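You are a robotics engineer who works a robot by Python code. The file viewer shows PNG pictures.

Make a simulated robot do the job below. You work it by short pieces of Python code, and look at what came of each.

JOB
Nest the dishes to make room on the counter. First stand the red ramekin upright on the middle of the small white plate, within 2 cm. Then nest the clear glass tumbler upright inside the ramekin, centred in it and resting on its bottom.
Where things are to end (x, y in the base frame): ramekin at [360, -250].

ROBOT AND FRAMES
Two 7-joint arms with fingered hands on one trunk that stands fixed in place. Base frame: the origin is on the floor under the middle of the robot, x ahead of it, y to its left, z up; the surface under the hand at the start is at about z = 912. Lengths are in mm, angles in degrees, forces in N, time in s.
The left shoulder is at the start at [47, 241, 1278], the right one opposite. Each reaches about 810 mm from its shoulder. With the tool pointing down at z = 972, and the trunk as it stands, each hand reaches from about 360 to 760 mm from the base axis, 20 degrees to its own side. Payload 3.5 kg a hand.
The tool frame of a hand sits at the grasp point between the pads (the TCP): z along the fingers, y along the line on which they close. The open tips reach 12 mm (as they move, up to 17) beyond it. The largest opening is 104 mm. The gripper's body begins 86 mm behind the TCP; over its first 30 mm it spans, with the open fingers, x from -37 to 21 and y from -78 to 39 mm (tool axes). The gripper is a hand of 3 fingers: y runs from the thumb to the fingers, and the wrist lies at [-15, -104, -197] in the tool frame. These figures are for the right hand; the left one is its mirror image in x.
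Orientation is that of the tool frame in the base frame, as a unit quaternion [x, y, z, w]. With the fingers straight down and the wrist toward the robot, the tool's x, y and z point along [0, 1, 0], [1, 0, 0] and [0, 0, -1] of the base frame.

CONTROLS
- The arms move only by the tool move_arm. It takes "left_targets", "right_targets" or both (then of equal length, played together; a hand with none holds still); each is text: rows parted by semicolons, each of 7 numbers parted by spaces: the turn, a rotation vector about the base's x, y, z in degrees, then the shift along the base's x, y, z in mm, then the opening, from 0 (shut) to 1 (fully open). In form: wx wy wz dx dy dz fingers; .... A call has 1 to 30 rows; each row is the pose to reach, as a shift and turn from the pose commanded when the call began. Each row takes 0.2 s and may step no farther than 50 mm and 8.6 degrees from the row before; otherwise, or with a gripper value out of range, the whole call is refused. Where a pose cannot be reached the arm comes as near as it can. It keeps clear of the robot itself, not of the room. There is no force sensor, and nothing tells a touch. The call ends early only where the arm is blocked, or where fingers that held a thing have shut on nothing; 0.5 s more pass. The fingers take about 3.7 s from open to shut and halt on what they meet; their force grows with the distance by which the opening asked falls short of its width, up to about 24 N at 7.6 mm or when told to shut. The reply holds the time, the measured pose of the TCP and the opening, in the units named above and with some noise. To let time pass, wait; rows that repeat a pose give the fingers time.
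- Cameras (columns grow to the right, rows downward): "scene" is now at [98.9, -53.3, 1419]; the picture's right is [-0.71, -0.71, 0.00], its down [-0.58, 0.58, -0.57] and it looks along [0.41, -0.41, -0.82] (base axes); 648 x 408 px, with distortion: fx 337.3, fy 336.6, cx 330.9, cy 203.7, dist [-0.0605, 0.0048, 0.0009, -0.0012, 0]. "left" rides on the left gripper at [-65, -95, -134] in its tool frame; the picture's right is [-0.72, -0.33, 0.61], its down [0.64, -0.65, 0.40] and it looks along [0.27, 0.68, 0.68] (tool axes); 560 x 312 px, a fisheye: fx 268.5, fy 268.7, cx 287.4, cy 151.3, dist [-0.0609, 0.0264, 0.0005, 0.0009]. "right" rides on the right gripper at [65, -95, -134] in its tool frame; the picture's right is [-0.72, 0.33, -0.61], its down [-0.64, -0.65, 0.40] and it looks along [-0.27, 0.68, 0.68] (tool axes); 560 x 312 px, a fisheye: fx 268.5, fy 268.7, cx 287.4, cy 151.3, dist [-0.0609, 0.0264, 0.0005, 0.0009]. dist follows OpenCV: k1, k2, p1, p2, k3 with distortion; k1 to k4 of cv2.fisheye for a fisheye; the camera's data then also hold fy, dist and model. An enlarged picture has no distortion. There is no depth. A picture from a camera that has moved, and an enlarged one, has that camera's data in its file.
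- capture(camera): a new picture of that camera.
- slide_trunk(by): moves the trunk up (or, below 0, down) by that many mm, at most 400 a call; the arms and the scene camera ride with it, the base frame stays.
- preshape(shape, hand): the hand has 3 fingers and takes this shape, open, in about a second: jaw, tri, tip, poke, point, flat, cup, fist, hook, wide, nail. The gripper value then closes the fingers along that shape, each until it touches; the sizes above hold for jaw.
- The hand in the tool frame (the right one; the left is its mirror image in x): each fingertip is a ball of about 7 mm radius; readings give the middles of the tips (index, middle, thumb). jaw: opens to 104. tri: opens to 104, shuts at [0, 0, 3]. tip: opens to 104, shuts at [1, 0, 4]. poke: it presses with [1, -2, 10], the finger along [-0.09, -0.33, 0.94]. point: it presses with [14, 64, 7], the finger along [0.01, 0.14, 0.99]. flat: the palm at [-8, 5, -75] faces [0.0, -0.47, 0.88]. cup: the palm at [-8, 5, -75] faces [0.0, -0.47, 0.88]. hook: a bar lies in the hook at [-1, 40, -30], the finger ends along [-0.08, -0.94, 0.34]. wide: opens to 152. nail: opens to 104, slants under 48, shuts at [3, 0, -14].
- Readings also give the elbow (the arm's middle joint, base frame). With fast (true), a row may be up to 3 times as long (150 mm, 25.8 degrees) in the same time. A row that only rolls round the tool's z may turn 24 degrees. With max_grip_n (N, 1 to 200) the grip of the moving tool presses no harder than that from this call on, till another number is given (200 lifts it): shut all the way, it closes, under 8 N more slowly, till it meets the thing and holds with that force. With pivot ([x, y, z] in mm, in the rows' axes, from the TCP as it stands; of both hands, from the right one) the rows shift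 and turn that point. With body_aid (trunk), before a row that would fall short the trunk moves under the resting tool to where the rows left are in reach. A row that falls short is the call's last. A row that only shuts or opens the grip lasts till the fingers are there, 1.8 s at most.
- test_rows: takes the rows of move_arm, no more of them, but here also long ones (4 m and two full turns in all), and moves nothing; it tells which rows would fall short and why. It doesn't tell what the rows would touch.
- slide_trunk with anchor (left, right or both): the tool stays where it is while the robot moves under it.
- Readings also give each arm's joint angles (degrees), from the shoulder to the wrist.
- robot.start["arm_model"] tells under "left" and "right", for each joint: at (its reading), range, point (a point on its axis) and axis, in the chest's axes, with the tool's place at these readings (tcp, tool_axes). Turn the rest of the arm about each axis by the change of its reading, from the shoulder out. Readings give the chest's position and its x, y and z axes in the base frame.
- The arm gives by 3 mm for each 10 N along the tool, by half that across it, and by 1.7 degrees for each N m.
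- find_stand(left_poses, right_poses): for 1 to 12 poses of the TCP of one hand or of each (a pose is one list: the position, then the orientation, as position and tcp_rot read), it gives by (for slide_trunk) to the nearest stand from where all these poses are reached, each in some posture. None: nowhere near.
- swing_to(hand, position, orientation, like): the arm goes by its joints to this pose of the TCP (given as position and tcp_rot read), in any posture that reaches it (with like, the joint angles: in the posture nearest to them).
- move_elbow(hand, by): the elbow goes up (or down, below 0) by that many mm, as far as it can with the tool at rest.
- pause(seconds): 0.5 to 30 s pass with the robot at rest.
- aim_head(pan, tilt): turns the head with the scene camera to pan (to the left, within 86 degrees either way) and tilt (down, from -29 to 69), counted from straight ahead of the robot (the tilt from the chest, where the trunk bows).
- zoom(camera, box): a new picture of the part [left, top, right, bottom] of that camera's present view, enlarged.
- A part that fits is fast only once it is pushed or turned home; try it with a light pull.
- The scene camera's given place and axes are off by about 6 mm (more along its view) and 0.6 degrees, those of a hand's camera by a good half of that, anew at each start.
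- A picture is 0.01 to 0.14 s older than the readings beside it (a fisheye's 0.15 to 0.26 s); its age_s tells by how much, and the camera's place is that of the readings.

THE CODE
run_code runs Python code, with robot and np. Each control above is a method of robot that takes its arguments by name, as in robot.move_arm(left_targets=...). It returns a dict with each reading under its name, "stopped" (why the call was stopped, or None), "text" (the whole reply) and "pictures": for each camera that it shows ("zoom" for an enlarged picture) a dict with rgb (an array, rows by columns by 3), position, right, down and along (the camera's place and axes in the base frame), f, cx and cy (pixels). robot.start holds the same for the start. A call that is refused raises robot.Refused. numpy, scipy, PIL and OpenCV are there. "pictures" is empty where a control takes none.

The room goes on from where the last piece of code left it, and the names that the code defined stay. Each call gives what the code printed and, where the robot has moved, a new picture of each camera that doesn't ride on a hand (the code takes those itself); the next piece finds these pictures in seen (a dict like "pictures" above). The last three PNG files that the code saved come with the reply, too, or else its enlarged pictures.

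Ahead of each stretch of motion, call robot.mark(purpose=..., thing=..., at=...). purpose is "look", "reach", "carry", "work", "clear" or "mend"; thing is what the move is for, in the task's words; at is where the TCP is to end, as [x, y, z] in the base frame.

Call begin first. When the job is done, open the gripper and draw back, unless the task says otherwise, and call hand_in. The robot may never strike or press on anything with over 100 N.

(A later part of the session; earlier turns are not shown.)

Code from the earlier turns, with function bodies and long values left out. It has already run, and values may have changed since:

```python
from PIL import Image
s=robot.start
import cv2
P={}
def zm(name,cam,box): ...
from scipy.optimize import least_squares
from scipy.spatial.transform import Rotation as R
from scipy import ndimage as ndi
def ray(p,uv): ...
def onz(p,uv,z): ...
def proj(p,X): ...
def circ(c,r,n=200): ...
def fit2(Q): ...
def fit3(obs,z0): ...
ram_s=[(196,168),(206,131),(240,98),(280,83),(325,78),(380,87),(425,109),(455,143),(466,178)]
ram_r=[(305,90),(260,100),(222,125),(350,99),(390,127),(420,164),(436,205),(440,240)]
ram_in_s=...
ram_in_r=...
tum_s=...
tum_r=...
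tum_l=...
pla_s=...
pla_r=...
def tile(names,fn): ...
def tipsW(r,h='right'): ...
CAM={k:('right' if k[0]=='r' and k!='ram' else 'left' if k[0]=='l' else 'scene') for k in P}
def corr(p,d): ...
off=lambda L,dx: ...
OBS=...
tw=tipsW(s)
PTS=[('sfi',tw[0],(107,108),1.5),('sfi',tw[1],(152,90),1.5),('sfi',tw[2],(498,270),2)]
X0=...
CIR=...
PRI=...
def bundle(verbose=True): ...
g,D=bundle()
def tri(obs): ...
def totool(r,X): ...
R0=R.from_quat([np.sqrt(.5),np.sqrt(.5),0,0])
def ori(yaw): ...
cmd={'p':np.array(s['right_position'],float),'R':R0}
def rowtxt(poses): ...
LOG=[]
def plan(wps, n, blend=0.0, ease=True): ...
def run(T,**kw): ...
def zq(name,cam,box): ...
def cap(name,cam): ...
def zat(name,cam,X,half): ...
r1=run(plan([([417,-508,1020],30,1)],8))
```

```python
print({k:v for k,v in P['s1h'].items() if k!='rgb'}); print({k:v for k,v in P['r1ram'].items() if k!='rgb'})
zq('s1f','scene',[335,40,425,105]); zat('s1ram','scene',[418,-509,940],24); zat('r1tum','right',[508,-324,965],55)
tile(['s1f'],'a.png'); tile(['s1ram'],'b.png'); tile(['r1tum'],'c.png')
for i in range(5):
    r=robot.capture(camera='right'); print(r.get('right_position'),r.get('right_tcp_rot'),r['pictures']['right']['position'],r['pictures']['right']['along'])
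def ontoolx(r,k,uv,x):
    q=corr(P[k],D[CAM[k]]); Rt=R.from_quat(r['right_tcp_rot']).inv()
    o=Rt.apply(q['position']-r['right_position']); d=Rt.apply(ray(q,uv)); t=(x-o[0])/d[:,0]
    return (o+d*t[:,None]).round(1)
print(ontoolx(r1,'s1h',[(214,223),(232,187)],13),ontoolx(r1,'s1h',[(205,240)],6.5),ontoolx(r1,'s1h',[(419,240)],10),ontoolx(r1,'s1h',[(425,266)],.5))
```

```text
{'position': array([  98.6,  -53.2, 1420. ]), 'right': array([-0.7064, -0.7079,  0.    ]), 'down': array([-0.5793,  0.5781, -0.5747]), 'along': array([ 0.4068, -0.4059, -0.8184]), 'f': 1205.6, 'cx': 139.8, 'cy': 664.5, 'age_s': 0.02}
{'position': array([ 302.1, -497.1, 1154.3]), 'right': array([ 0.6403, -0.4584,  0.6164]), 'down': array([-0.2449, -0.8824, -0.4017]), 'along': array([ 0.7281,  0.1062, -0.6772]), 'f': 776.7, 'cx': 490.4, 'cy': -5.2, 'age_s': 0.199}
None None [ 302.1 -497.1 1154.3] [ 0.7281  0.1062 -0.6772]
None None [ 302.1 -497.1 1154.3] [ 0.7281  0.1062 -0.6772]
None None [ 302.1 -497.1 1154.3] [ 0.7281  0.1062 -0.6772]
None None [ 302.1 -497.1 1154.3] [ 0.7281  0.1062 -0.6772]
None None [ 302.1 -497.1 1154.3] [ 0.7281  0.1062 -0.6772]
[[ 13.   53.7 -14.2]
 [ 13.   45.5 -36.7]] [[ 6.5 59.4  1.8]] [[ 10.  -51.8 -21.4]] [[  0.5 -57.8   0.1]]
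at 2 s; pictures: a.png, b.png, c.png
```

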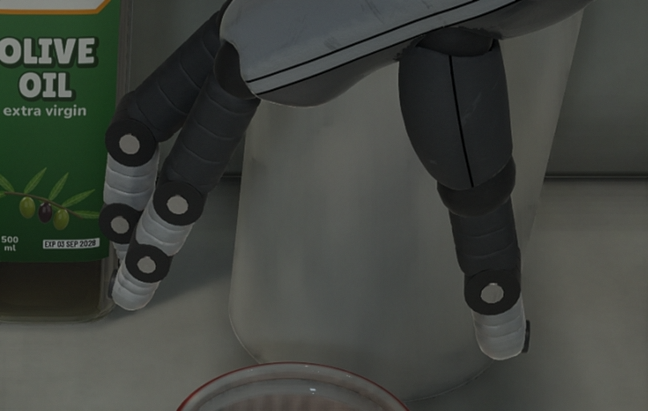

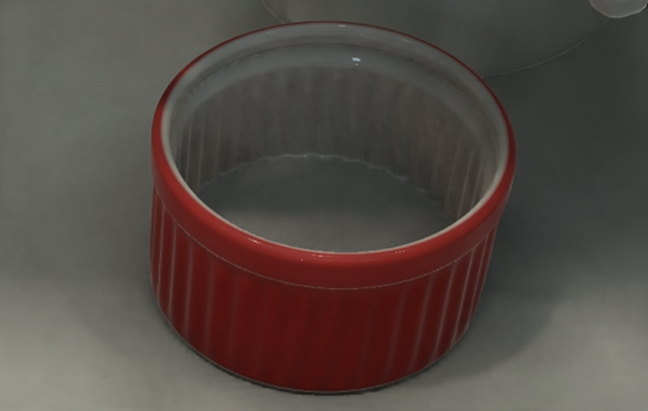

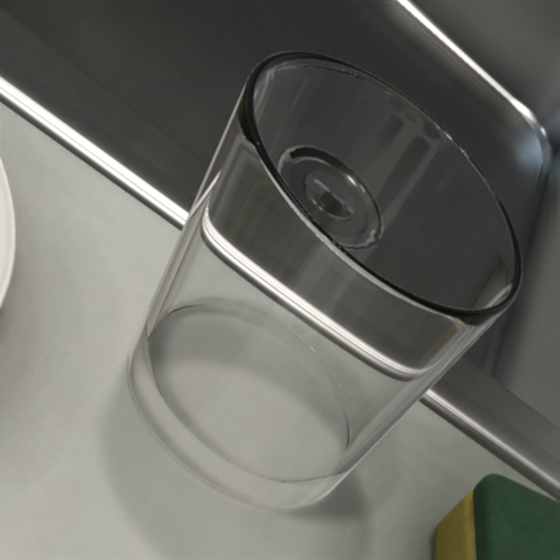

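```python
def edge_pts(k,c,r,kind,span=4,n=72,Dd=None,thr=None):
    q=corr(P[k],(Dd or D)[CAM[k]]); im=P[k]['rgb'].astype(float)
    if kind in('red+','red-'): F=(im[...,0]-im[...,1])/(im.sum(2)/3+15)
    else: F=im.mean(2)
    F=ndi.gaussian_filter(F,0.8); out=[]; rs=np.linspace(r-span,r+span,161)
    for a in np.linspace(0,2*np.pi,n,endpoint=False):
        uv=proj(q,np.stack([c[0]+rs*np.cos(a),c[1]+rs*np.sin(a),np.full(len(rs),c[2])],1))
        if (uv<1).any() or (uv[:,0]>im.shape[1]-2).any() or (uv[:,1]>im.shape[0]-2).any(): continue
        pr=ndi.map_coordinates(F,uv[:,::-1].T,order=1)
        if kind=='red+':
            if pr.max()<.45 or pr[0]>.25: continue
            i=np.argmax(pr>min(pr.max()*.5,.6))
        elif kind=='red-':
            if pr.max()<.45 or pr[-1]>.25: continue
            i=len(pr)-1-np.argmax(pr[::-1]>min(pr.max()*.5,.6))
        elif kind=='dark':
            j=np.argmin(pr); lo=pr[j]; hi=min(pr[:max(j,1)].max(),pr[j:].max())
            if hi-lo<(thr or 15): continue
            m=pr<(lo+hi)/2; lab,_=ndi.label(m); i=int(round(np.where(lab==lab[j])[0].mean()))
        out.append(uv[i])
    out=np.array(out)
    for it in range(3):
        Q=onz(q,out,c[2]); v,e=fit2(Q); d=np.abs(np.hypot(Q[:,0]-v[0],Q[:,1]-v[1])-v[2]); out=out[d<max(2.2*e,.25)]
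    print(k,kind,len(out),fit2(onz(q,out,c[2])))
    return out
def draw(k,ptsl,fn=None):
    im=P[k]['rgb'].copy()
    for pts,col in zip(ptsl,[(0,255,0),(0,160,255),(255,255,0),(255,0,255)]*3):
        for u,v in pts:
            if abs(u)<5000 and abs(v)<5000: cv2.circle(im,(int(round(u)),int(round(v))),1,col,-1)
    if fn: Image.fromarray(im).save(fn)
    return im
def hs(ims,fn):
    H=max(i.shape[0] for i in ims); Image.fromarray(np.hstack([np.pad(i,((0,H-i.shape[0]),(0,0),(0,0))) for i in ims])).save(fn)
E={}
for k in ['ram','rram','r1ram','s1ram']: E[k]=edge_pts(k,[g['rx'],g['ry'],g['rzi']],g['rri'],'red+',5)
for k in ['tum','rtum','ltum','r1tum']: E[k]=edge_pts(k,[g['tx'],g['ty'],g['tz']],g['tr']-1,'dark',5)
hs([draw(k,[E[k]]) for k in ['rram','r1ram','s1ram']],'a.png'); hs([draw(k,[E[k]]) for k in ['tum','rtum','r1tum']],'b.png')
OBS=[o for o in OBS if o[0] not in('ramin','tumtop')]
OBS+=[('ramin',k,E[k]) for k in ['ram','rram','r1ram','s1ram']]+[('tumtop',k,E[k]) for k in ['tum','rtum','ltum','r1tum']]
OBS+=[('tumbase','r1tum',[(129,385),(142,420),(175,460),(220,492),(265,508),(300,508),(325,497)]),('rambase','r1ram',[(150,205),(142,250),(150,300),(180,350),(225,381),(265,389)]),('rambase','s1ram',[(158,305),(190,350),(250,383),(315,394),(390,384),(445,355),(470,320)])]
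ST={k:(1 if k[1]=='1' else 0) for k in P}
tw1=tipsW(r1); print(proj(corr(P['s1f'],D['scene']),tw1),proj(corr(P['r1ram'],D['right']),tw1))
PTS=PTS[:3]+[('s1f',tw1[0],(132,291),1.5),('s1f',tw1[2],(502,336),2)]
def bundle(verbose=False):
    cams=sorted(set(CAM.values())); keys=list(X0); sts=sorted({(CAM[o[1]],ST[o[1]]) for o in OBS}|{(CAM[o[0]],ST[o[0]]) for o in PTS})
    n=len(keys); m=n+6*len(cams)
    def un(v): return dict(zip(keys,v)),{c:v[n+6*i:n+6*i+6] for i,c in enumerate(cams)},{c:v[m+6*i:m+6*i+6] for i,c in enumerate(sts)}
    def f(v,rep=False):
        g,D,S=un(v); out=[]; C=lambda k:corr(P[k],D[CAM[k]]+S[(CAM[k],ST[k])])
        for nm,k,uv in OBS:
            x,y,z,r=[a(g) if callable(a) else g[a] for a in CIR[nm]]
            Q=onz(C(k),uv,z); e=np.hypot(Q[:,0]-x,Q[:,1]-y)-r
            if rep: print('  ',nm,k,round(float(np.sqrt((e**2).mean())),2))
            out.append(e/(0.2 if len(e)>20 else 0.5)/np.sqrt(max(len(e)/4,1)))
        for k,X,uv,sg in PTS:
            q=C(k); d=ray(q,uv)[0]; w=X-q['position']; e=w-d*(w@d)
            if rep: print('  pt',k,e.round(1))
            out.append(e/sg)
        out.append([h(g) for h in PRI])
        for c in cams: out.append(D[c]/(np.array([3.5,3.5,6,.4,.4,.4])*(1 if c=='scene' else .6)))
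        for c in sts: out.append(S[c]/np.array([.5,.5,.5,.08,.08,.08]))
        return np.concatenate(out)
    o=least_squares(f,np.r_[[X0[k] for k in keys],np.zeros(6*len(cams)+6*len(sts))])
    g,D,S=un(o.x); sd=np.sqrt(np.diag(np.linalg.pinv(o.jac.T@o.jac)))
    if verbose: f(o.x,True)
    print({k:(round(float(g[k]),1),round(float(sd[i]),1)) for i,k in enumerate(keys)}); print({c:D[c].round(2) for c in D}, o.cost)
    X0.update(g); return g,D
X0.update(g); g,D=bundle(True)
```

```text
ram red+ 47 (array([ 418.4, -509.7,   42.3]), 0.09)
rram red+ 45 (array([ 418.4, -509.2,   42.4]), 0.06)
r1ram red+ 37 (array([ 420.3, -507.5,   42.4]), 0.09)
s1ram red+ 48 (array([ 418.4, -509.7,   42.4]), 0.1)
tum dark 65 (array([ 508.8, -323.9,   38.7]), 0.32)
rtum dark 71 (array([ 508.6, -322.9,   38.7]), 0.34)
ltum dark 69 (array([ 508.7, -323.4,   38.5]), 0.22)
r1tum dark 50 (array([ 510. , -322.6,   38.3]), 0.35)
[[135.16520025 299.51970327]
 [144.16042943 267.31843544]
 [506.60030744 343.87242151]] [[510.16373854 -18.30332169]
 [554.58368093  20.12379945]
 [330.49085478 434.10021866]]
   ramtop ram 0.3
   ramtop rram 0.57
   rambase ram 0.35
   rambase rram 0.41
   tumbase tum 0.35
   tumbase rtum 0.25
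   tumbase ltum 0.43
   pla pla 0.59
   pla rpla 0.75
   pla ltum 0.45
   dr sdr 0.34
   dr rdr 0.91
   dr ldr 0.46
   ramin ram 0.11
   ramin rram 0.07
   ramin r1ram 0.13
   ramin s1ram 0.1
   tumtop tum 0.33
   tumtop rtum 0.38
   tumtop ltum 0.23
   tumtop r1tum 0.37
   tumbase r1tum 0.33
   rambase r1ram 0.28
   rambase s1ram 0.41
  pt sfi [-0.3 -0.5  0.4]
  pt sfi [ 0.6 -0.4  1.5]
  pt sfi [-0.3 -0.6  0.7]
  pt s1f [-1.7 -0.5 -1. ]
  pt s1f [-1.7 -0.5 -0.5]
{'zc': (913.5, 1.8), 'rx': (416.6, 1.0), 'ry': (-506.8, 1.1), 'rz': (960.1, 1.4), 'rr': (44.5, 0.3), 'rzi': (961.6, 1.3), 'rri': (42.4, 0.2), 'rrb': (42.1, 0.3), 'tx': (507.2, 1.1), 'ty': (-321.0, 0.9), 'tz': (1006.6, 1.2), 'tr': (38.6, 0.1), 'trb': (34.6, 0.3), 'px': (356.5, 1.0), 'py': (-244.1, 1.0), 'pz': (935.4, 1.6), 'pr': (99.1, 0.4), 'dx': (794.1, 2.8), 'dy': (-35.8, 1.9), 'dz': (749.0, 3.0), 'dr': (45.3, 0.3), 'zc2': (915.8, 1.5), 'zc3': (915.4, 1.5)}
{'left': array([-0.78, -0.66, -3.52,  0.13,  0.02,  0.04]), 'right': array([-1.  ,  0.59, -2.58,  0.4 , -0.2 ,  0.2 ]), 'scene': array([ 1.47,  1.9 , -4.34, -0.6 ,  0.07,  0.17])} 67.15974446222236
at 2 s; pictures: a.png, b.png
```

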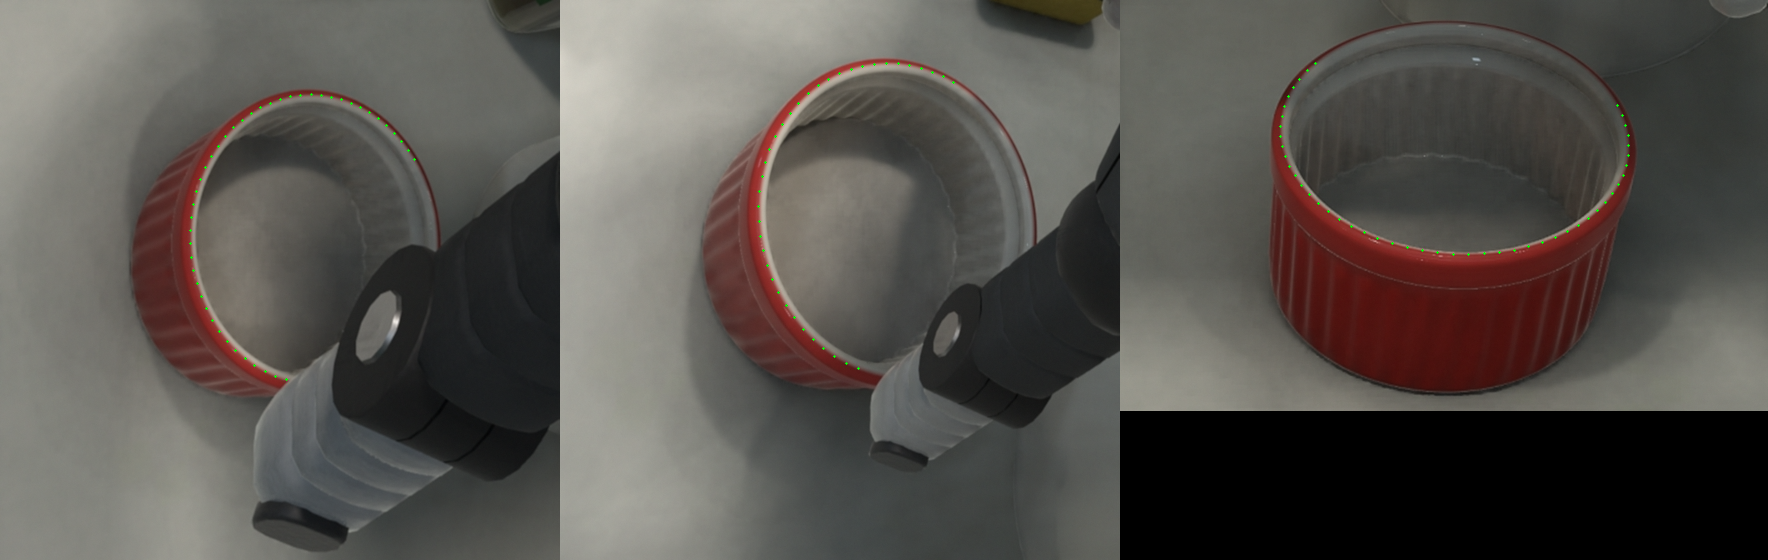

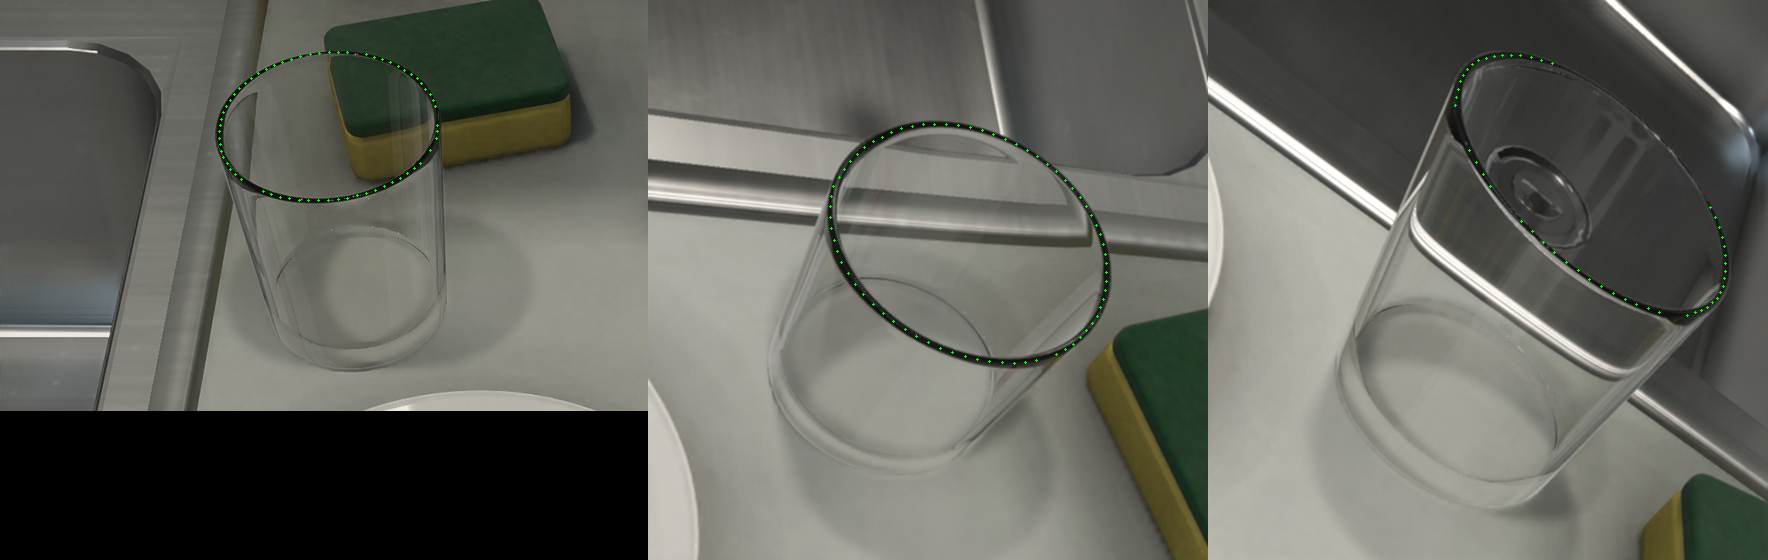

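```python
Mc=lambda p:np.stack([p['right'],p['down'],p['along']],1)
Mn=R0.inv()*R.from_matrix(Mc(P['rram']))
def toolpose(k):
    Rt=R.from_matrix(Mc(P[k]))*Mn.inv(); return P[k]['position']-Rt.apply([65,-95,-134]),Rt
for k,y in [('rram',0),('r1ram',30)]:
    p,Rt=toolpose(k); print(p.round(1),np.degrees((Rt*ori(y).inv()).as_rotvec()).round(2))
p,Rt=toolpose('rram'); tw=p+Rt.apply(s['right_fingertips'])
p,Rt=toolpose('r1ram'); tw1=p+Rt.apply(r1['right_fingertips'])
PTS=[('sfi',tw[0],(107,108),1.5),('sfi',tw[1],(152,90),1.5),('sfi',tw[2],(498,270),2),('s1f',tw1[0],(132,291),1.5),('s1f',tw1[2],(502,336),2)]
g,D=bundle(False)
for k,X,uv,sg in PTS: print(k,proj(corr(P[k],D[CAM[k]]),X).round(1),uv)
print('ram in tool',Rt.inv().apply(np.array([g['rx'],g['ry'],g['rzi']])-p))
zat('r1i','right',tw1[0],30); zat('r1t','right',tw1[2],30)
def ball(k,X,r):
    q=corr(P[k],D[CAM[k]]); d=X-q['position']; d/=np.linalg.norm(d); a=np.cross(d,[0,0,1]); a/=np.linalg.norm(a); b=np.cross(d,a)
    t=np.linspace(0,2*np.pi,40)[:,None]; return proj(q,X+r*(np.cos(t)*a+np.sin(t)*b))
hs([draw(k,[ball(k,X,7) for X in tw1]) for k in ['r1i','r1t','s1f']],'a.png')
# inside of ramekin: floor circle
for z in (917,919,921,923):
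    print(z,fit2(onz(corr(P['r1ram'],D['right']),[(238,127),(270,119),(305,121),(335,132),(362,155),(383,187),(395,228),(396,265)],z)),fit2(onz(corr(P['s1ram'],D['scene']),[(203,184),(235,167),(270,157),(305,155),(345,158),(385,169),(415,186),(445,208)],z)))
for z in (916,919,922): print('plate well',z,fit2(onz(corr(P['rpla'],D['right']),[(258,262),(275,230),(310,206),(360,197),(410,202),(445,225),(456,258),(440,293),(405,317),(370,327)],z)))
```

```text
[ 359.6 -430.3 1192.6] [-0.  0.  0.]
[ 417.3 -506.5 1020.7] [-0.18 -0.17 -0.09]
{'zc': (914.5, 1.8), 'rx': (417.2, 1.0), 'ry': (-506.7, 1.1), 'rz': (961.1, 1.4), 'rr': (44.5, 0.3), 'rzi': (962.6, 1.3), 'rri': (42.3, 0.2), 'rrb': (42.0, 0.3), 'tx': (507.6, 1.1), 'ty': (-321.2, 0.9), 'tz': (1007.5, 1.2), 'tr': (38.6, 0.1), 'trb': (34.5, 0.3), 'px': (357.1, 1.0), 'py': (-244.5, 1.0), 'pz': (936.3, 1.5), 'pr': (99.0, 0.4), 'dx': (793.7, 2.8), 'dy': (-36.3, 1.9), 'dz': (750.8, 3.0), 'dr': (45.2, 0.3), 'zc2': (916.8, 1.5), 'zc3': (916.5, 1.5)}
{'left': array([-0.8 , -1.04, -3.6 ,  0.14,  0.01, -0.01]), 'right': array([-0.3 ,  0.33, -2.35,  0.45, -0.2 ,  0.18]), 'scene': array([ 1.72,  1.4 , -3.77, -0.55,  0.03,  0.15])} 65.75315383810305
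sfi [[111.9 109.6]] (107, 108)
sfi [[154.5  86. ]] (152, 90)
sfi [[505.9 270.9]] (498, 270)
s1f [[132.4 290.1]] (132, 291)
s1f [[503.5 334.8]] (502, 336)
ram in tool [ 0.07080283 -0.1757183  58.09450334]
917 (array([ 421.3, -507.9,   39.3]), 0.2) (array([ 421.5, -512.3,   39.6]), 0.22)
919 (array([ 420.3, -507.8,   39. ]), 0.19) (array([ 420.2, -510.5,   39.5]), 0.22)
921 (array([ 419.3, -507.7,   38.7]), 0.19) (array([ 418.9, -508.7,   39.3]), 0.22)
923 (array([ 418.3, -507.6,   38.3]), 0.19) (array([ 417.6, -506.9,   39.1]), 0.22)
plate well 916 (array([ 358.3, -239.7,   53.5]), 0.5)
plate well 919 (array([ 357.6, -240.6,   53.1]), 0.49)
plate well 922 (array([ 356.9, -241.5,   52.7]), 0.49)
at 2 s; pictures: a.png
```

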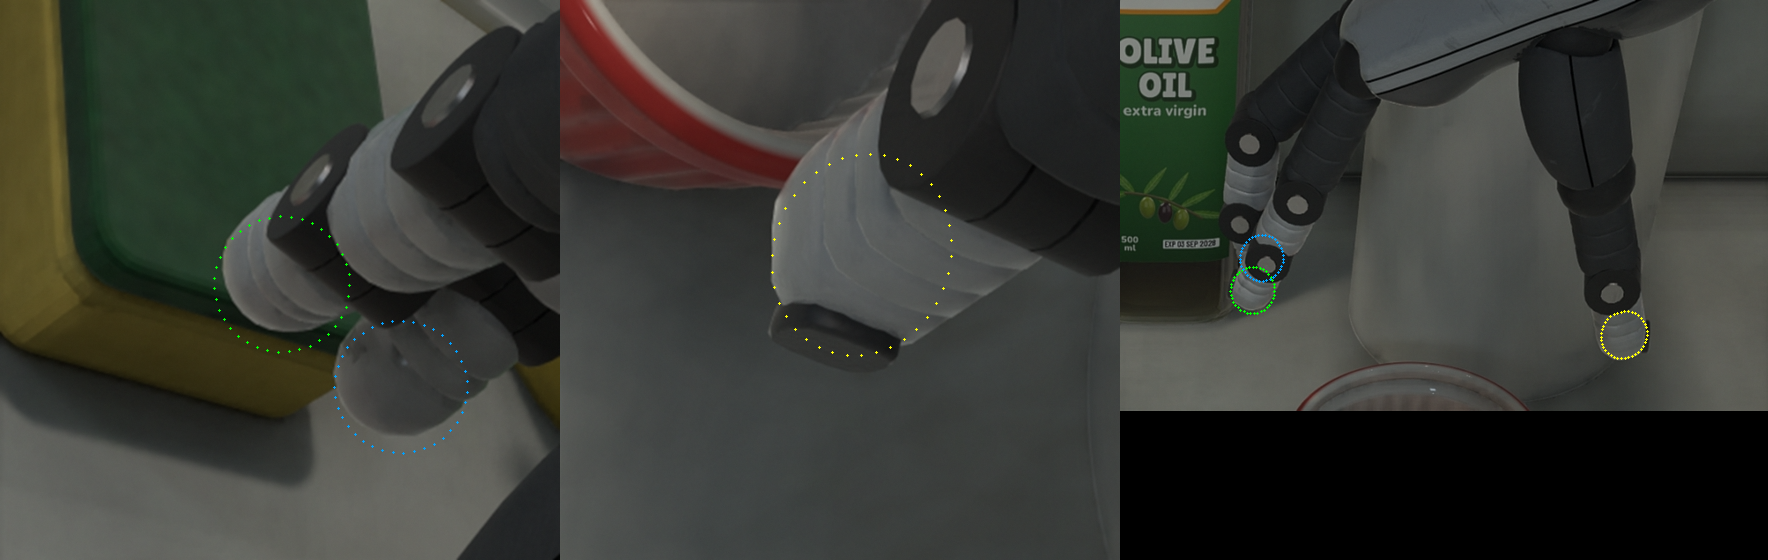

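```python
def state(tag):
    cap('h'+tag,'right'); p,Rt=toolpose('h'+tag)
    print('true tcp',p.round(1),'minus cmd',(p-cmd['p']).round(1),'rot',np.degrees((Rt*cmd['R'].inv()).as_rotvec()).round(2)); return p,Rt
tgt=np.array([g['rx'],g['ry'],954.5])+ori(30).apply([0.9,0,0])-np.array([.2,.9,.4])
robot.mark(purpose='reach',thing='red ramekin',at=[float(x) for x in tgt.round()])
T=plan([(tgt,30,1)],6)
T=np.vstack([T,np.r_[tgt,30,1],np.r_[tgt,30,0]])
r2=run(T,max_grip_n=15)
p,Rt=state('2')
zat('s2h','scene',[417,-507,965],40); zat('r2ram','right',[417,-507,950],100)
tile(['s2h'],'a.png'); tile(['r2ram'],'b.png')
```

```text
stopped None t 7.8 cmd [ 416.6 -506.8  954.1] pos [415.4, -506.5, 952.9] rot err [-0.04  0.16 -0.16] open 0.0 
 tips [[6.5, 3.7, 3.6], [-11.1, 3.3, 3.3], [-0.5, -6.9, 2.9]] q [-0.9, 60.7, 14.0, 88.4, 84.0, -67.3, -41.7] elbow [60.9, -508.6, 1136.1] chest [27.7, 0.7, 1280.1]
true tcp [ 416.9 -505.3  954.2] minus cmd [0.3 1.6 0.1] rot [-0.21 -0.1  -0.14]
at 8 s; pictures: scene, a.png, b.png
```

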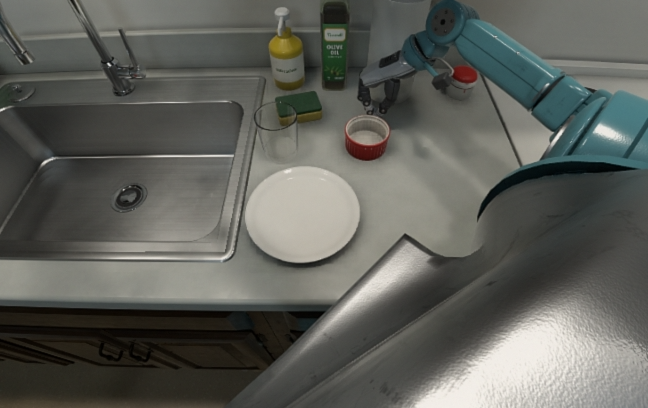

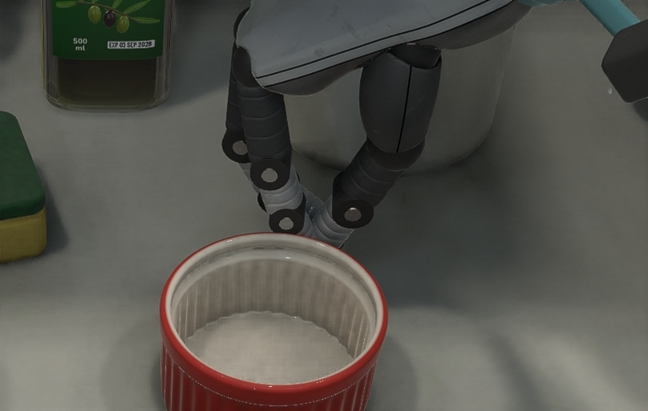

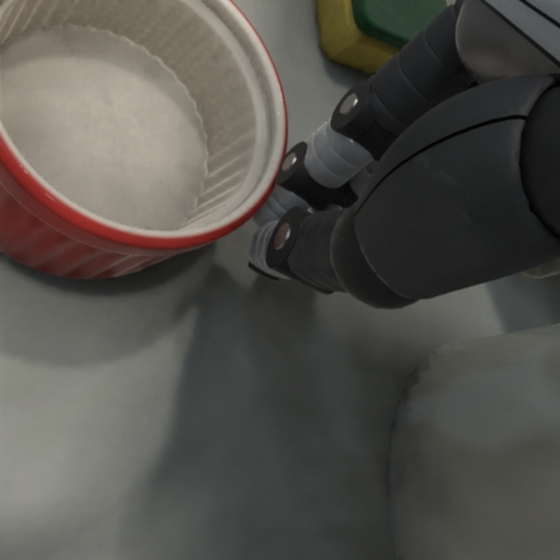

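```python
print(r2['text'])
c0=onz(corr(P['s2h'],D['scene']),[(275,308)],g['rzi'])[0]; print(c0)
zat('s2ram','scene',c0-[0,0,15],30); zat('r2ram','right',c0-[0,0,15],95)
for k in ['s2ram','r2ram']: E[k]=edge_pts(k,c0,g['rri'],'red+',7)
v,_=fit2(onz(corr(P['s2ram'],D['scene']),E['s2ram'],g['rzi']))
print('in tool',Rt.inv().apply(np.r_[v[:2],g['rzi']]-p))
draw('s2ram',[E['s2ram']],'a.png'); draw('r2ram',[E['r2ram']],'b.png'); tile(['h2'],'c.png')
```

```text
clock: 7.8
left_position: [468.3, -56.0, 1351.1]
left_tcp_rot: [0.707, 0.707, 0.0, 0.0]
left_opening: 104.0
left_shape: jaw
left_fingertips: [[-6.0, 58.0, 2.6], [10.6, 58.5, 4.4], [0.8, -58.4, 1.8]]
left_joint angles: [112.6, -6.4, -56.7, 71.9, 58.5, -115.1, 65.5]
left_elbow: [324.5, 182.0, 1387.6]
right_position: [415.4, -506.5, 952.9]
right_tcp_rot: [0.501, 0.865, -0.001, -0.001]
right_opening: 0.0
right_shape: jaw
right_fingertips: [[6.5, 3.7, 3.6], [-11.1, 3.3, 3.3], [-0.5, -6.9, 2.9]]
right_joint angles: [-0.9, 60.7, 14.0, 88.4, 84.0, -67.3, -41.7]
right_elbow: [60.9, -508.6, 1136.1]
right joints allow a turn about the tool's z of: [120.0, -130.0]
trunk travel left (down, up): [-373.0, 381.0]
chest position: [27.7, 0.7, 1280.1]
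chest axes: [[0.9971, 0.0, -0.0758], [0.0, 1.0, 0.0], [0.0758, 0.0, 0.9971]]
head pan, tilt: [-44.9, 54.9]
[ 392.10246294 -451.35425768  962.58061094]
s2ram red+ 56 (array([ 393.2, -451.8,   42.4]), 0.1)
r2ram red+ 45 (array([ 392. , -452.6,   42.4]), 0.08)
in tool [58.1191729   6.07643203 -8.58416265]
at 8 s; pictures: a.png, b.png, c.png
```

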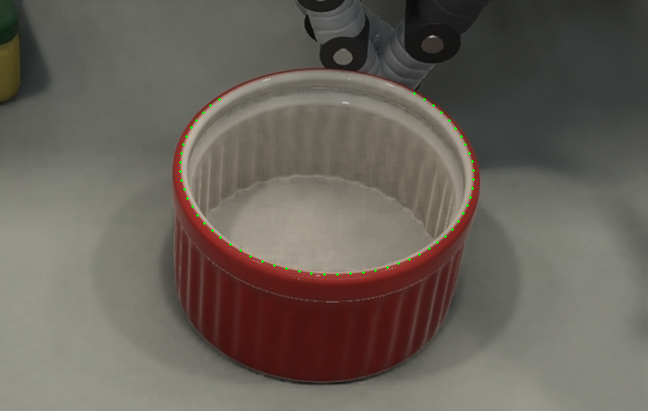

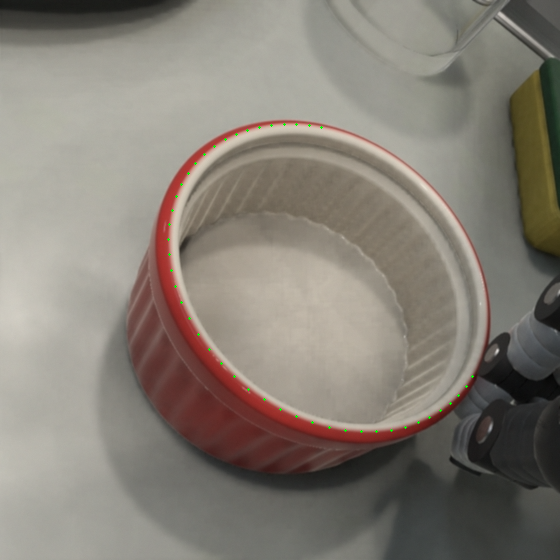

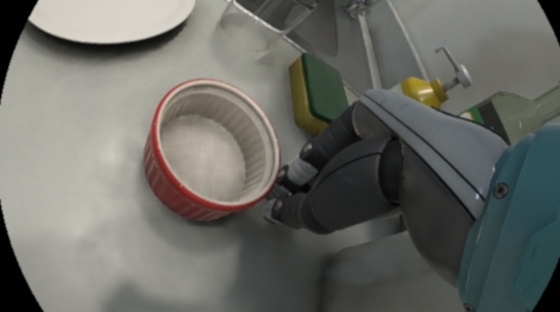

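```python
ramc=np.array([392.6,-452.2])
hov=np.r_[ramc,990]+ori(30).apply([3,0,0])-np.array([.3,1.5,0])
robot.mark(purpose='mend',thing='red ramekin',at=[float(hov[0].round()),float(hov[1].round()),960.0])
up=cmd['p']+ori(30).apply([-3,0,0])+[0,0,46]
T=plan([(up,30,0),(hov+[0,0,8],30,0),(hov,30,0)],15,blend=[16,6])
T[:,4]=np.linspace(0,0.85,16)[1:]
print(T.round(1))
r3=run(T)
p,Rt=state('3')
zat('s3h','scene',p+[0,0,5],42); zat('r3ram','right',np.r_[ramc,960],100)
tile(['s3h'],'a.png'); tile(['r3ram'],'b.png')
```

```text
[[ 4.166e+02 -5.069e+02  9.555e+02  3.000e+01  1.000e-01]
 [ 4.168e+02 -5.071e+02  9.594e+02  3.000e+01  1.000e-01]
 [ 4.170e+02 -5.075e+02  9.655e+02  3.000e+01  2.000e-01]
 [ 4.172e+02 -5.079e+02  9.733e+02  3.000e+01  2.000e-01]
 [ 4.175e+02 -5.084e+02  9.825e+02  3.000e+01  3.000e-01]
 [ 4.172e+02 -5.076e+02  9.925e+02  3.000e+01  3.000e-01]
 [ 4.139e+02 -5.004e+02  9.991e+02  3.000e+01  4.000e-01]
 [ 4.092e+02 -4.905e+02  9.994e+02  3.000e+01  5.000e-01]
 [ 4.047e+02 -4.808e+02  9.991e+02  3.000e+01  5.000e-01]
 [ 4.004e+02 -4.716e+02  9.987e+02  3.000e+01  6.000e-01]
 [ 3.965e+02 -4.632e+02  9.984e+02  3.000e+01  6.000e-01]
 [ 3.932e+02 -4.562e+02  9.982e+02  3.000e+01  7.000e-01]
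 [ 3.911e+02 -4.517e+02  9.952e+02  3.000e+01  7.000e-01]
 [ 3.908e+02 -4.511e+02  9.914e+02  3.000e+01  8.000e-01]
 [ 3.908e+02 -4.511e+02  9.900e+02  3.000e+01  8.000e-01]]
stopped None t 11.4 cmd [ 390.8 -451.1  990. ] pos [389.7, -449.7, 990.4] rot err [-0.04  0.16 -0.16] open 90.7 
 tips [[6.8, 51.2, 3.9], [-11.2, 51.0, 4.5], [-0.6, -51.2, 3.0]] q [-11.8, 59.6, 24.6, 107.7, 79.7, -70.3, -27.2] elbow [30.9, -505.3, 1134.7] chest [27.7, 0.8, 1280.1]
true tcp [ 389.7 -449.2  990.1] minus cmd [-1.1  1.9  0.1] rot [-0.16 -0.01 -0.16]
at 11 s; pictures: scene, a.png, b.png
```

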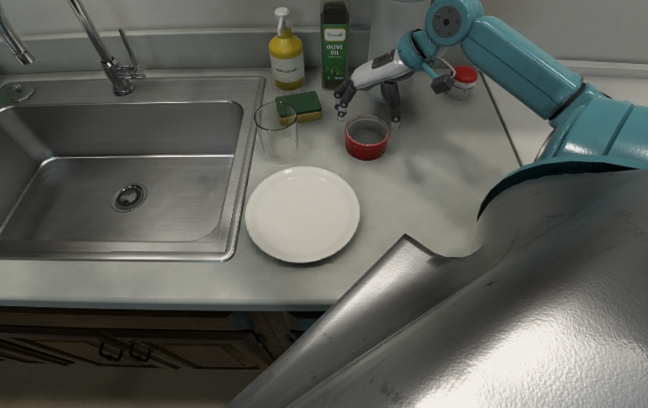

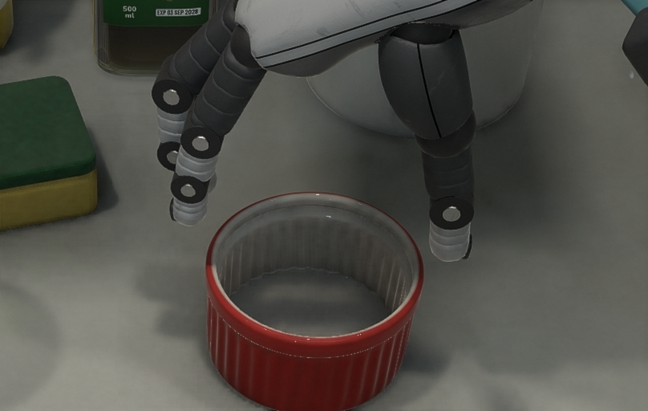

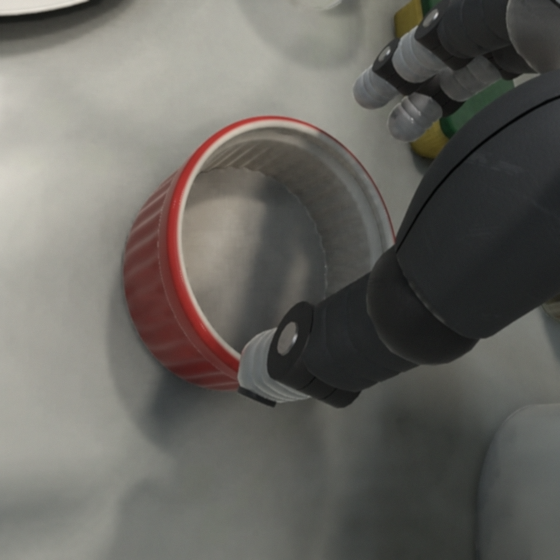

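```python
def tx(k,uv,x):
    q=corr(P[k],D[CAM[k]]); o=Rt.inv().apply(q['position']-p); d=Rt.inv().apply(ray(q,uv)); t=(x-o[0])/d[:,0]
    return (o+d*t[:,None]).round(1)
print('index DIP,PIP',tx('s3h',[(189,190),(201,144)],13),'tip',tx('s3h',[(188,210)],6.8))
print('middle DIP,PIP',tx('s3h',[(174,157),(171,97)],-5))
print('thumb IP',tx('s3h',[(451,213)],9),'tip',tx('s3h',[(450,242)],-.6))
zat('s3ram','scene',np.r_[ramc,945],28)
for k in ['s3ram','r3ram']:
    E[k]=edge_pts(k,np.r_[ramc,g['rzi']],g['rri'],'red+',6)
    v,_=fit2(onz(corr(P[k],D[CAM[k]]),E[k],g['rzi'])); print('in tool',Rt.inv().apply(np.r_[v[:2],g['rzi']]-p))
tw3=p+Rt.apply(r3['right_fingertips'])
zat('s3i','scene',tw3[0]+[0,0,10],16);zat('s3t','scene',tw3[2]+[0,0,10],16)
hs([draw(k,[ball(k,X,7) for X in tw3]) for k in ['r3ram','s3i','s3t']],'a.png')
```

```text
index DIP,PIP [[ 13.   51.3 -13.2]
 [ 13.   47.2 -36.1]] tip [[ 6.8 52.9  2.4]]
middle DIP,PIP [[ -5.   61.9 -12.5]
 [ -5.   63.5 -40.6]]
thumb IP [[  9.  -48.7 -21. ]] tip [[ -0.6 -50.3   1.4]]
s3ram red+ 52 (array([ 392.8, -451.6,   42.4]), 0.1)
in tool [-3.56293293  1.54847389 27.47989219]
r3ram red+ 30 (array([ 389.9, -451.2,   41.9]), 0.08)
in tool [-1.77305304 -0.76805944 27.4780788 ]
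at 11 s; pictures: a.png
```

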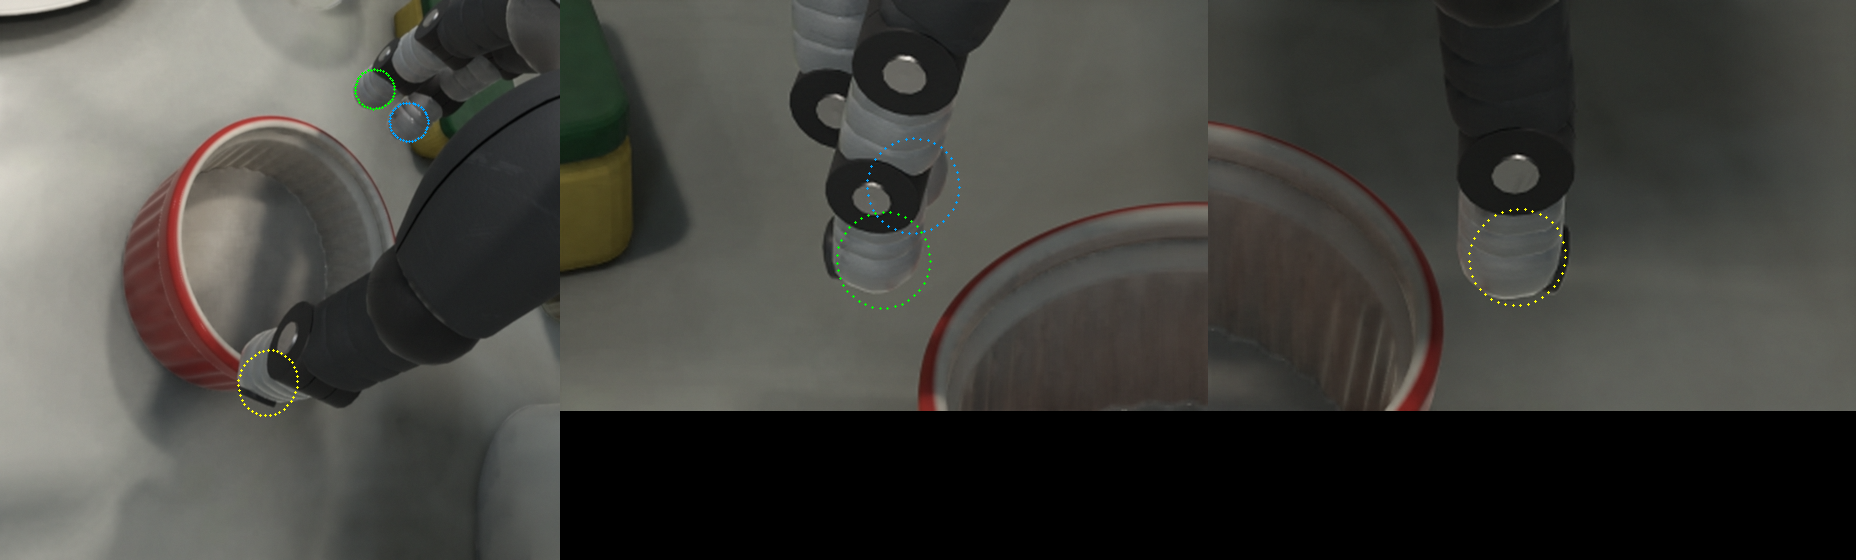

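```python
tgt=np.r_[cmd['p'][:2],955.5]
robot.mark(purpose='mend',thing='red ramekin',at=[float(x) for x in tgt.round()])
T=plan([(tgt,30,1)],6); T[:,4]=[.9,.96,1,1,1,1]
T=np.vstack([T]+[np.r_[tgt,30,o] for o in (.95,.9,.86,.815)])
r4=run(T)
p,Rt=state('4')
def ramlook(tag,c,z):
    zat('s%sram'%tag,'scene',np.r_[c,z-8],36); zat('r%sram'%tag,'right',np.r_[c,z-5],95)
    for k in ['s%sram'%tag,'r%sram'%tag]:
        try:
            E[k]=edge_pts(k,np.r_[c,z],g['rri'],'red+',7)
            v,_=fit2(onz(corr(P[k],D[CAM[k]]),E[k],z)); print('   in tool',Rt.inv().apply(np.r_[v[:2],z]-p).round(1))
        except Exception as e: print(k,e); E[k]=[]
    draw('s%sram'%tag,[E['s%sram'%tag]],'a.png'); draw('r%sram'%tag,[E['r%sram'%tag]],'b.png')
ramlook('4',ramc,g['rzi'])
```

```text
stopped None t 14.7 cmd [ 390.8 -451.1  955.5] pos [389.6, -451.2, 955.0] rot err [-0.04  0.16 -0.26] open 85.5 
 tips [[6.3, 48.5, 3.9], [-10.7, 50.4, 3.7], [0.7, -47.5, 4.5]] q [-11.8, 57.1, 20.9, 105.1, 77.5, -66.9, -30.3] elbow [30.1, -498.7, 1122.5] chest [27.7, 0.8, 1280.1]
true tcp [ 391.4 -449.3  954.8] minus cmd [ 0.6  1.8 -0.7] rot [-0.11  0.03 -0.18]
s4ram red+ 30 (array([ 394.4, -450.7,   42.1]), 0.06)
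   in tool [-2.7  1.9 -7.8]
r4ram red+ 26 (array([ 392.1, -450.4,   41.5]), 0.07)
   in tool [-1.3  0.1 -7.8]
at 15 s; pictures: scene, a.png, b.png
```

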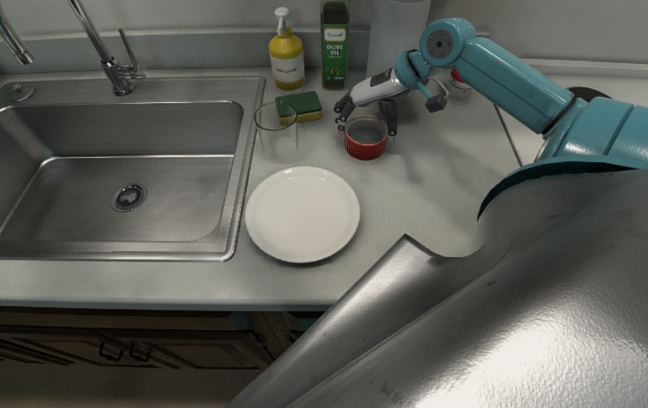

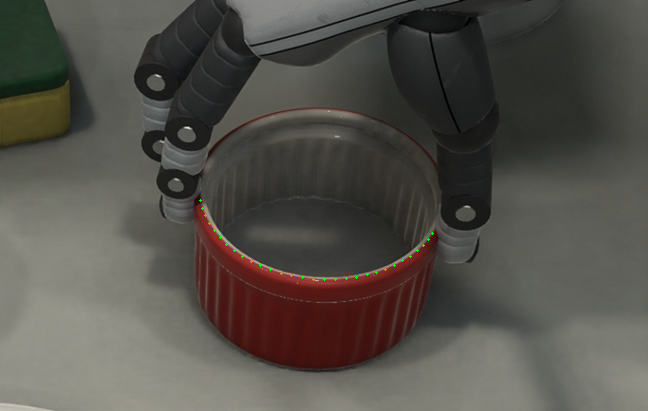

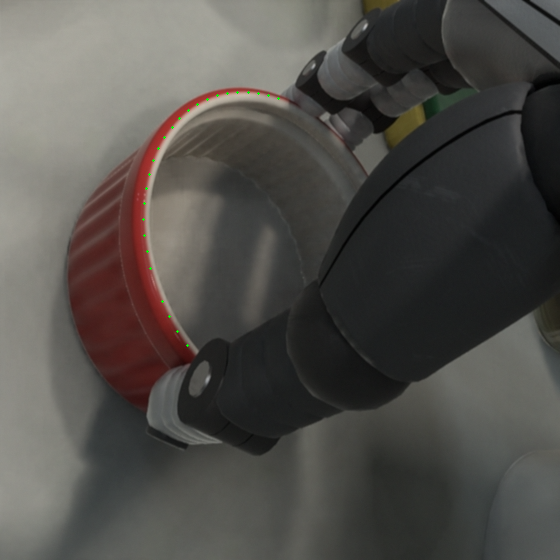

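```python
r5=run(np.array([np.r_[tgt,30,.78]]))
p,Rt=state('5'); ramlook('5',[393,-450.5],g['rzi'])
```

```text
stopped None t 15.2 cmd [ 390.8 -451.1  955.5] pos [389.6, -451.4, 955.0] rot err [-0.04  0.16 -0.16] open 84.1 
 tips [[5.6, 47.9, 3.8], [-10.7, 50.4, 3.7], [0.3, -47.6, 2.7]] q [-11.8, 57.1, 20.9, 105.1, 77.5, -66.9, -30.3] elbow [30.1, -498.7, 1122.5] chest [27.7, 0.7, 1280.1]
true tcp [ 391.4 -449.5  954.7] minus cmd [ 0.6  1.6 -0.8] rot [-0.14  0.03 -0.16]
s5ram red+ 31 (array([ 394.2, -451.1,   42.2]), 0.05)
   in tool [-2.8  1.7 -7.9]
r5ram red+ 29 (array([ 391.9, -450.8,   41.5]), 0.08)
   in tool [-1.4 -0.2 -7.9]
at 15 s; pictures: scene, a.png, b.png
```

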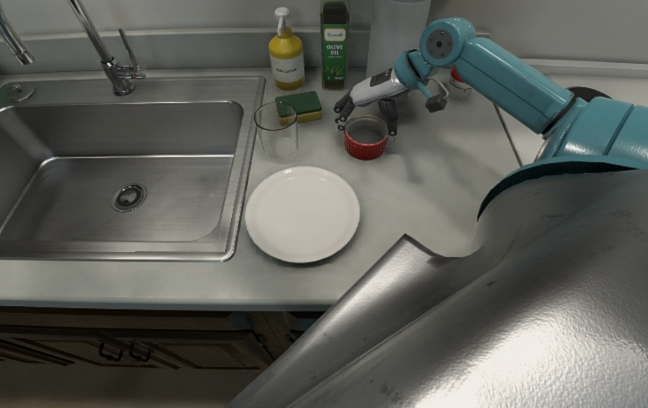

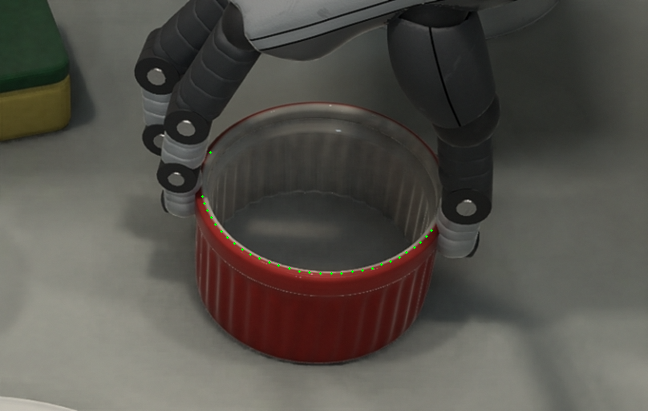

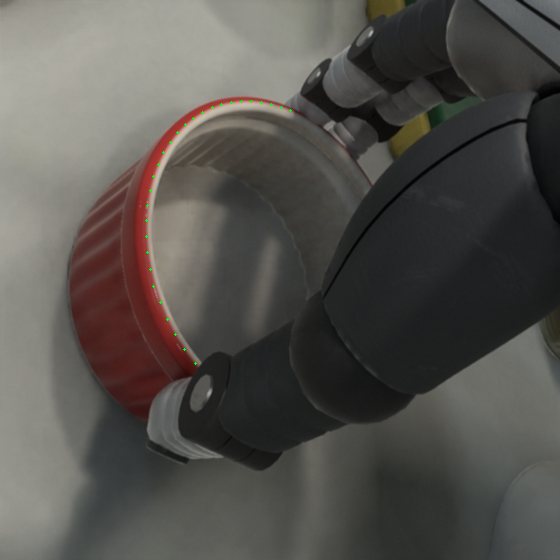

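```python
robot.mark(purpose='carry',thing='red ramekin',at=[357,-245,962])
r6=run(plan([(tgt+[0,0,35],30,.78)],5))
p,Rt=state('6'); ramlook('6',[393,-450.8],g['rzi']+35)
```

```text
stopped None t 16.5 cmd [ 390.8 -451.1  990.5] pos [389.2, -450.0, 990.4] rot err [-0.04  0.16 -0.16] open 83.8 
 tips [[5.7, 49.5, 4.2], [-10.7, 50.4, 3.7], [0.3, -47.6, 2.7]] q [-12.0, 59.6, 24.9, 107.8, 79.8, -70.5, -27.2] elbow [31.5, -507.9, 1133.9] chest [27.7, 0.7, 1280.1]
true tcp [ 390.2 -450.6  991.3] minus cmd [-0.6  0.5  0.8] rot [-0.17 -0.13 -0.21]
s6ram red+ 30 (array([ 394.3, -453. ,   42.9]), 0.04)
   in tool [-4.1  2.3 -6.3]
r6ram red+ 26 (array([ 393.1, -452.8,   42.7]), 0.09)
   in tool [-3.3  1.4 -6.3]
at 17 s; pictures: scene, a.png, b.png
```

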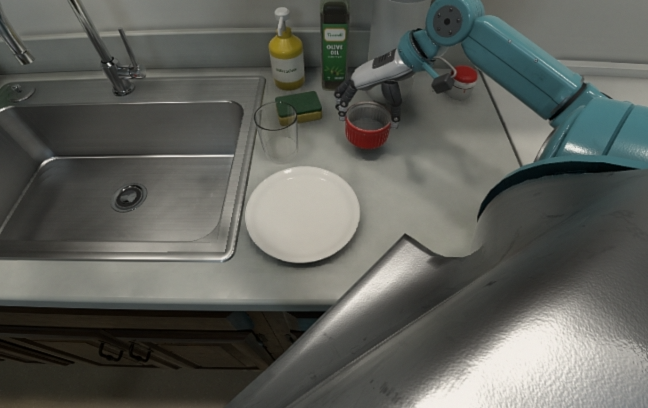

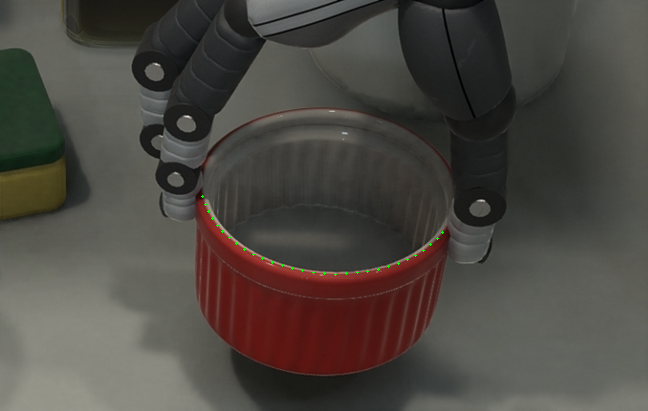

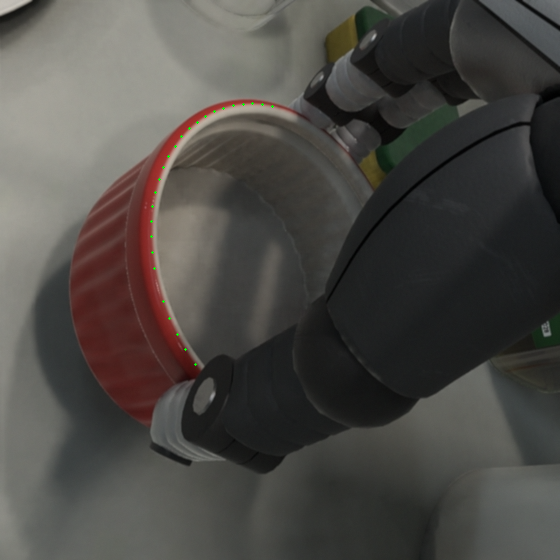

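```python
pl=np.array([356.7,-247.0])
robot.mark(purpose='carry',thing='red ramekin',at=[357,-247,961])
T=plan([([384,-410,1004],33,.78),(np.r_[pl,1002],45,.78),(np.r_[pl,969],45,.78)],13,blend=[30,26])
r7=run(T)
p,Rt=state('7'); c=p+Rt.apply([-2,.5,-7.5]); print(c); ramlook('7',c[:2],c[2])
zq('s7pla','scene',[235,140,370,275]); tile(['s7pla'],'c.png')
```

```text
stopped None t 19.5 cmd [ 356.7 -247.   969. ] pos [357.4, -246.4, 969.3] rot err [0.15 0.06 0.33] open 83.7 
 tips [[6.0, 46.8, 4.4], [-10.7, 50.4, 3.7], [0.1, -47.6, 2.7]] q [2.3, 55.7, -7.7, 132.7, 61.3, -69.1, -5.5] elbow [71.5, -488.4, 1105.1] chest [27.9, 0.8, 1280.1]
true tcp [ 357.5 -246.6  969.6] minus cmd [0.8 0.4 0.6] rot [ 0.14 -0.1   0.15]
[ 359.27283006 -247.625176    977.05361205]
s7ram red+ 42 (array([ 360.9, -247.4,   41.5]), 0.22)
   in tool [-3.   1.8 -7.5]
r7ram red+ 24 (array([ 360.2, -248.6,   42.9]), 0.08)
   in tool [-3.3  0.5 -7.5]
at 19 s; pictures: scene, a.png, b.png, c.png
```

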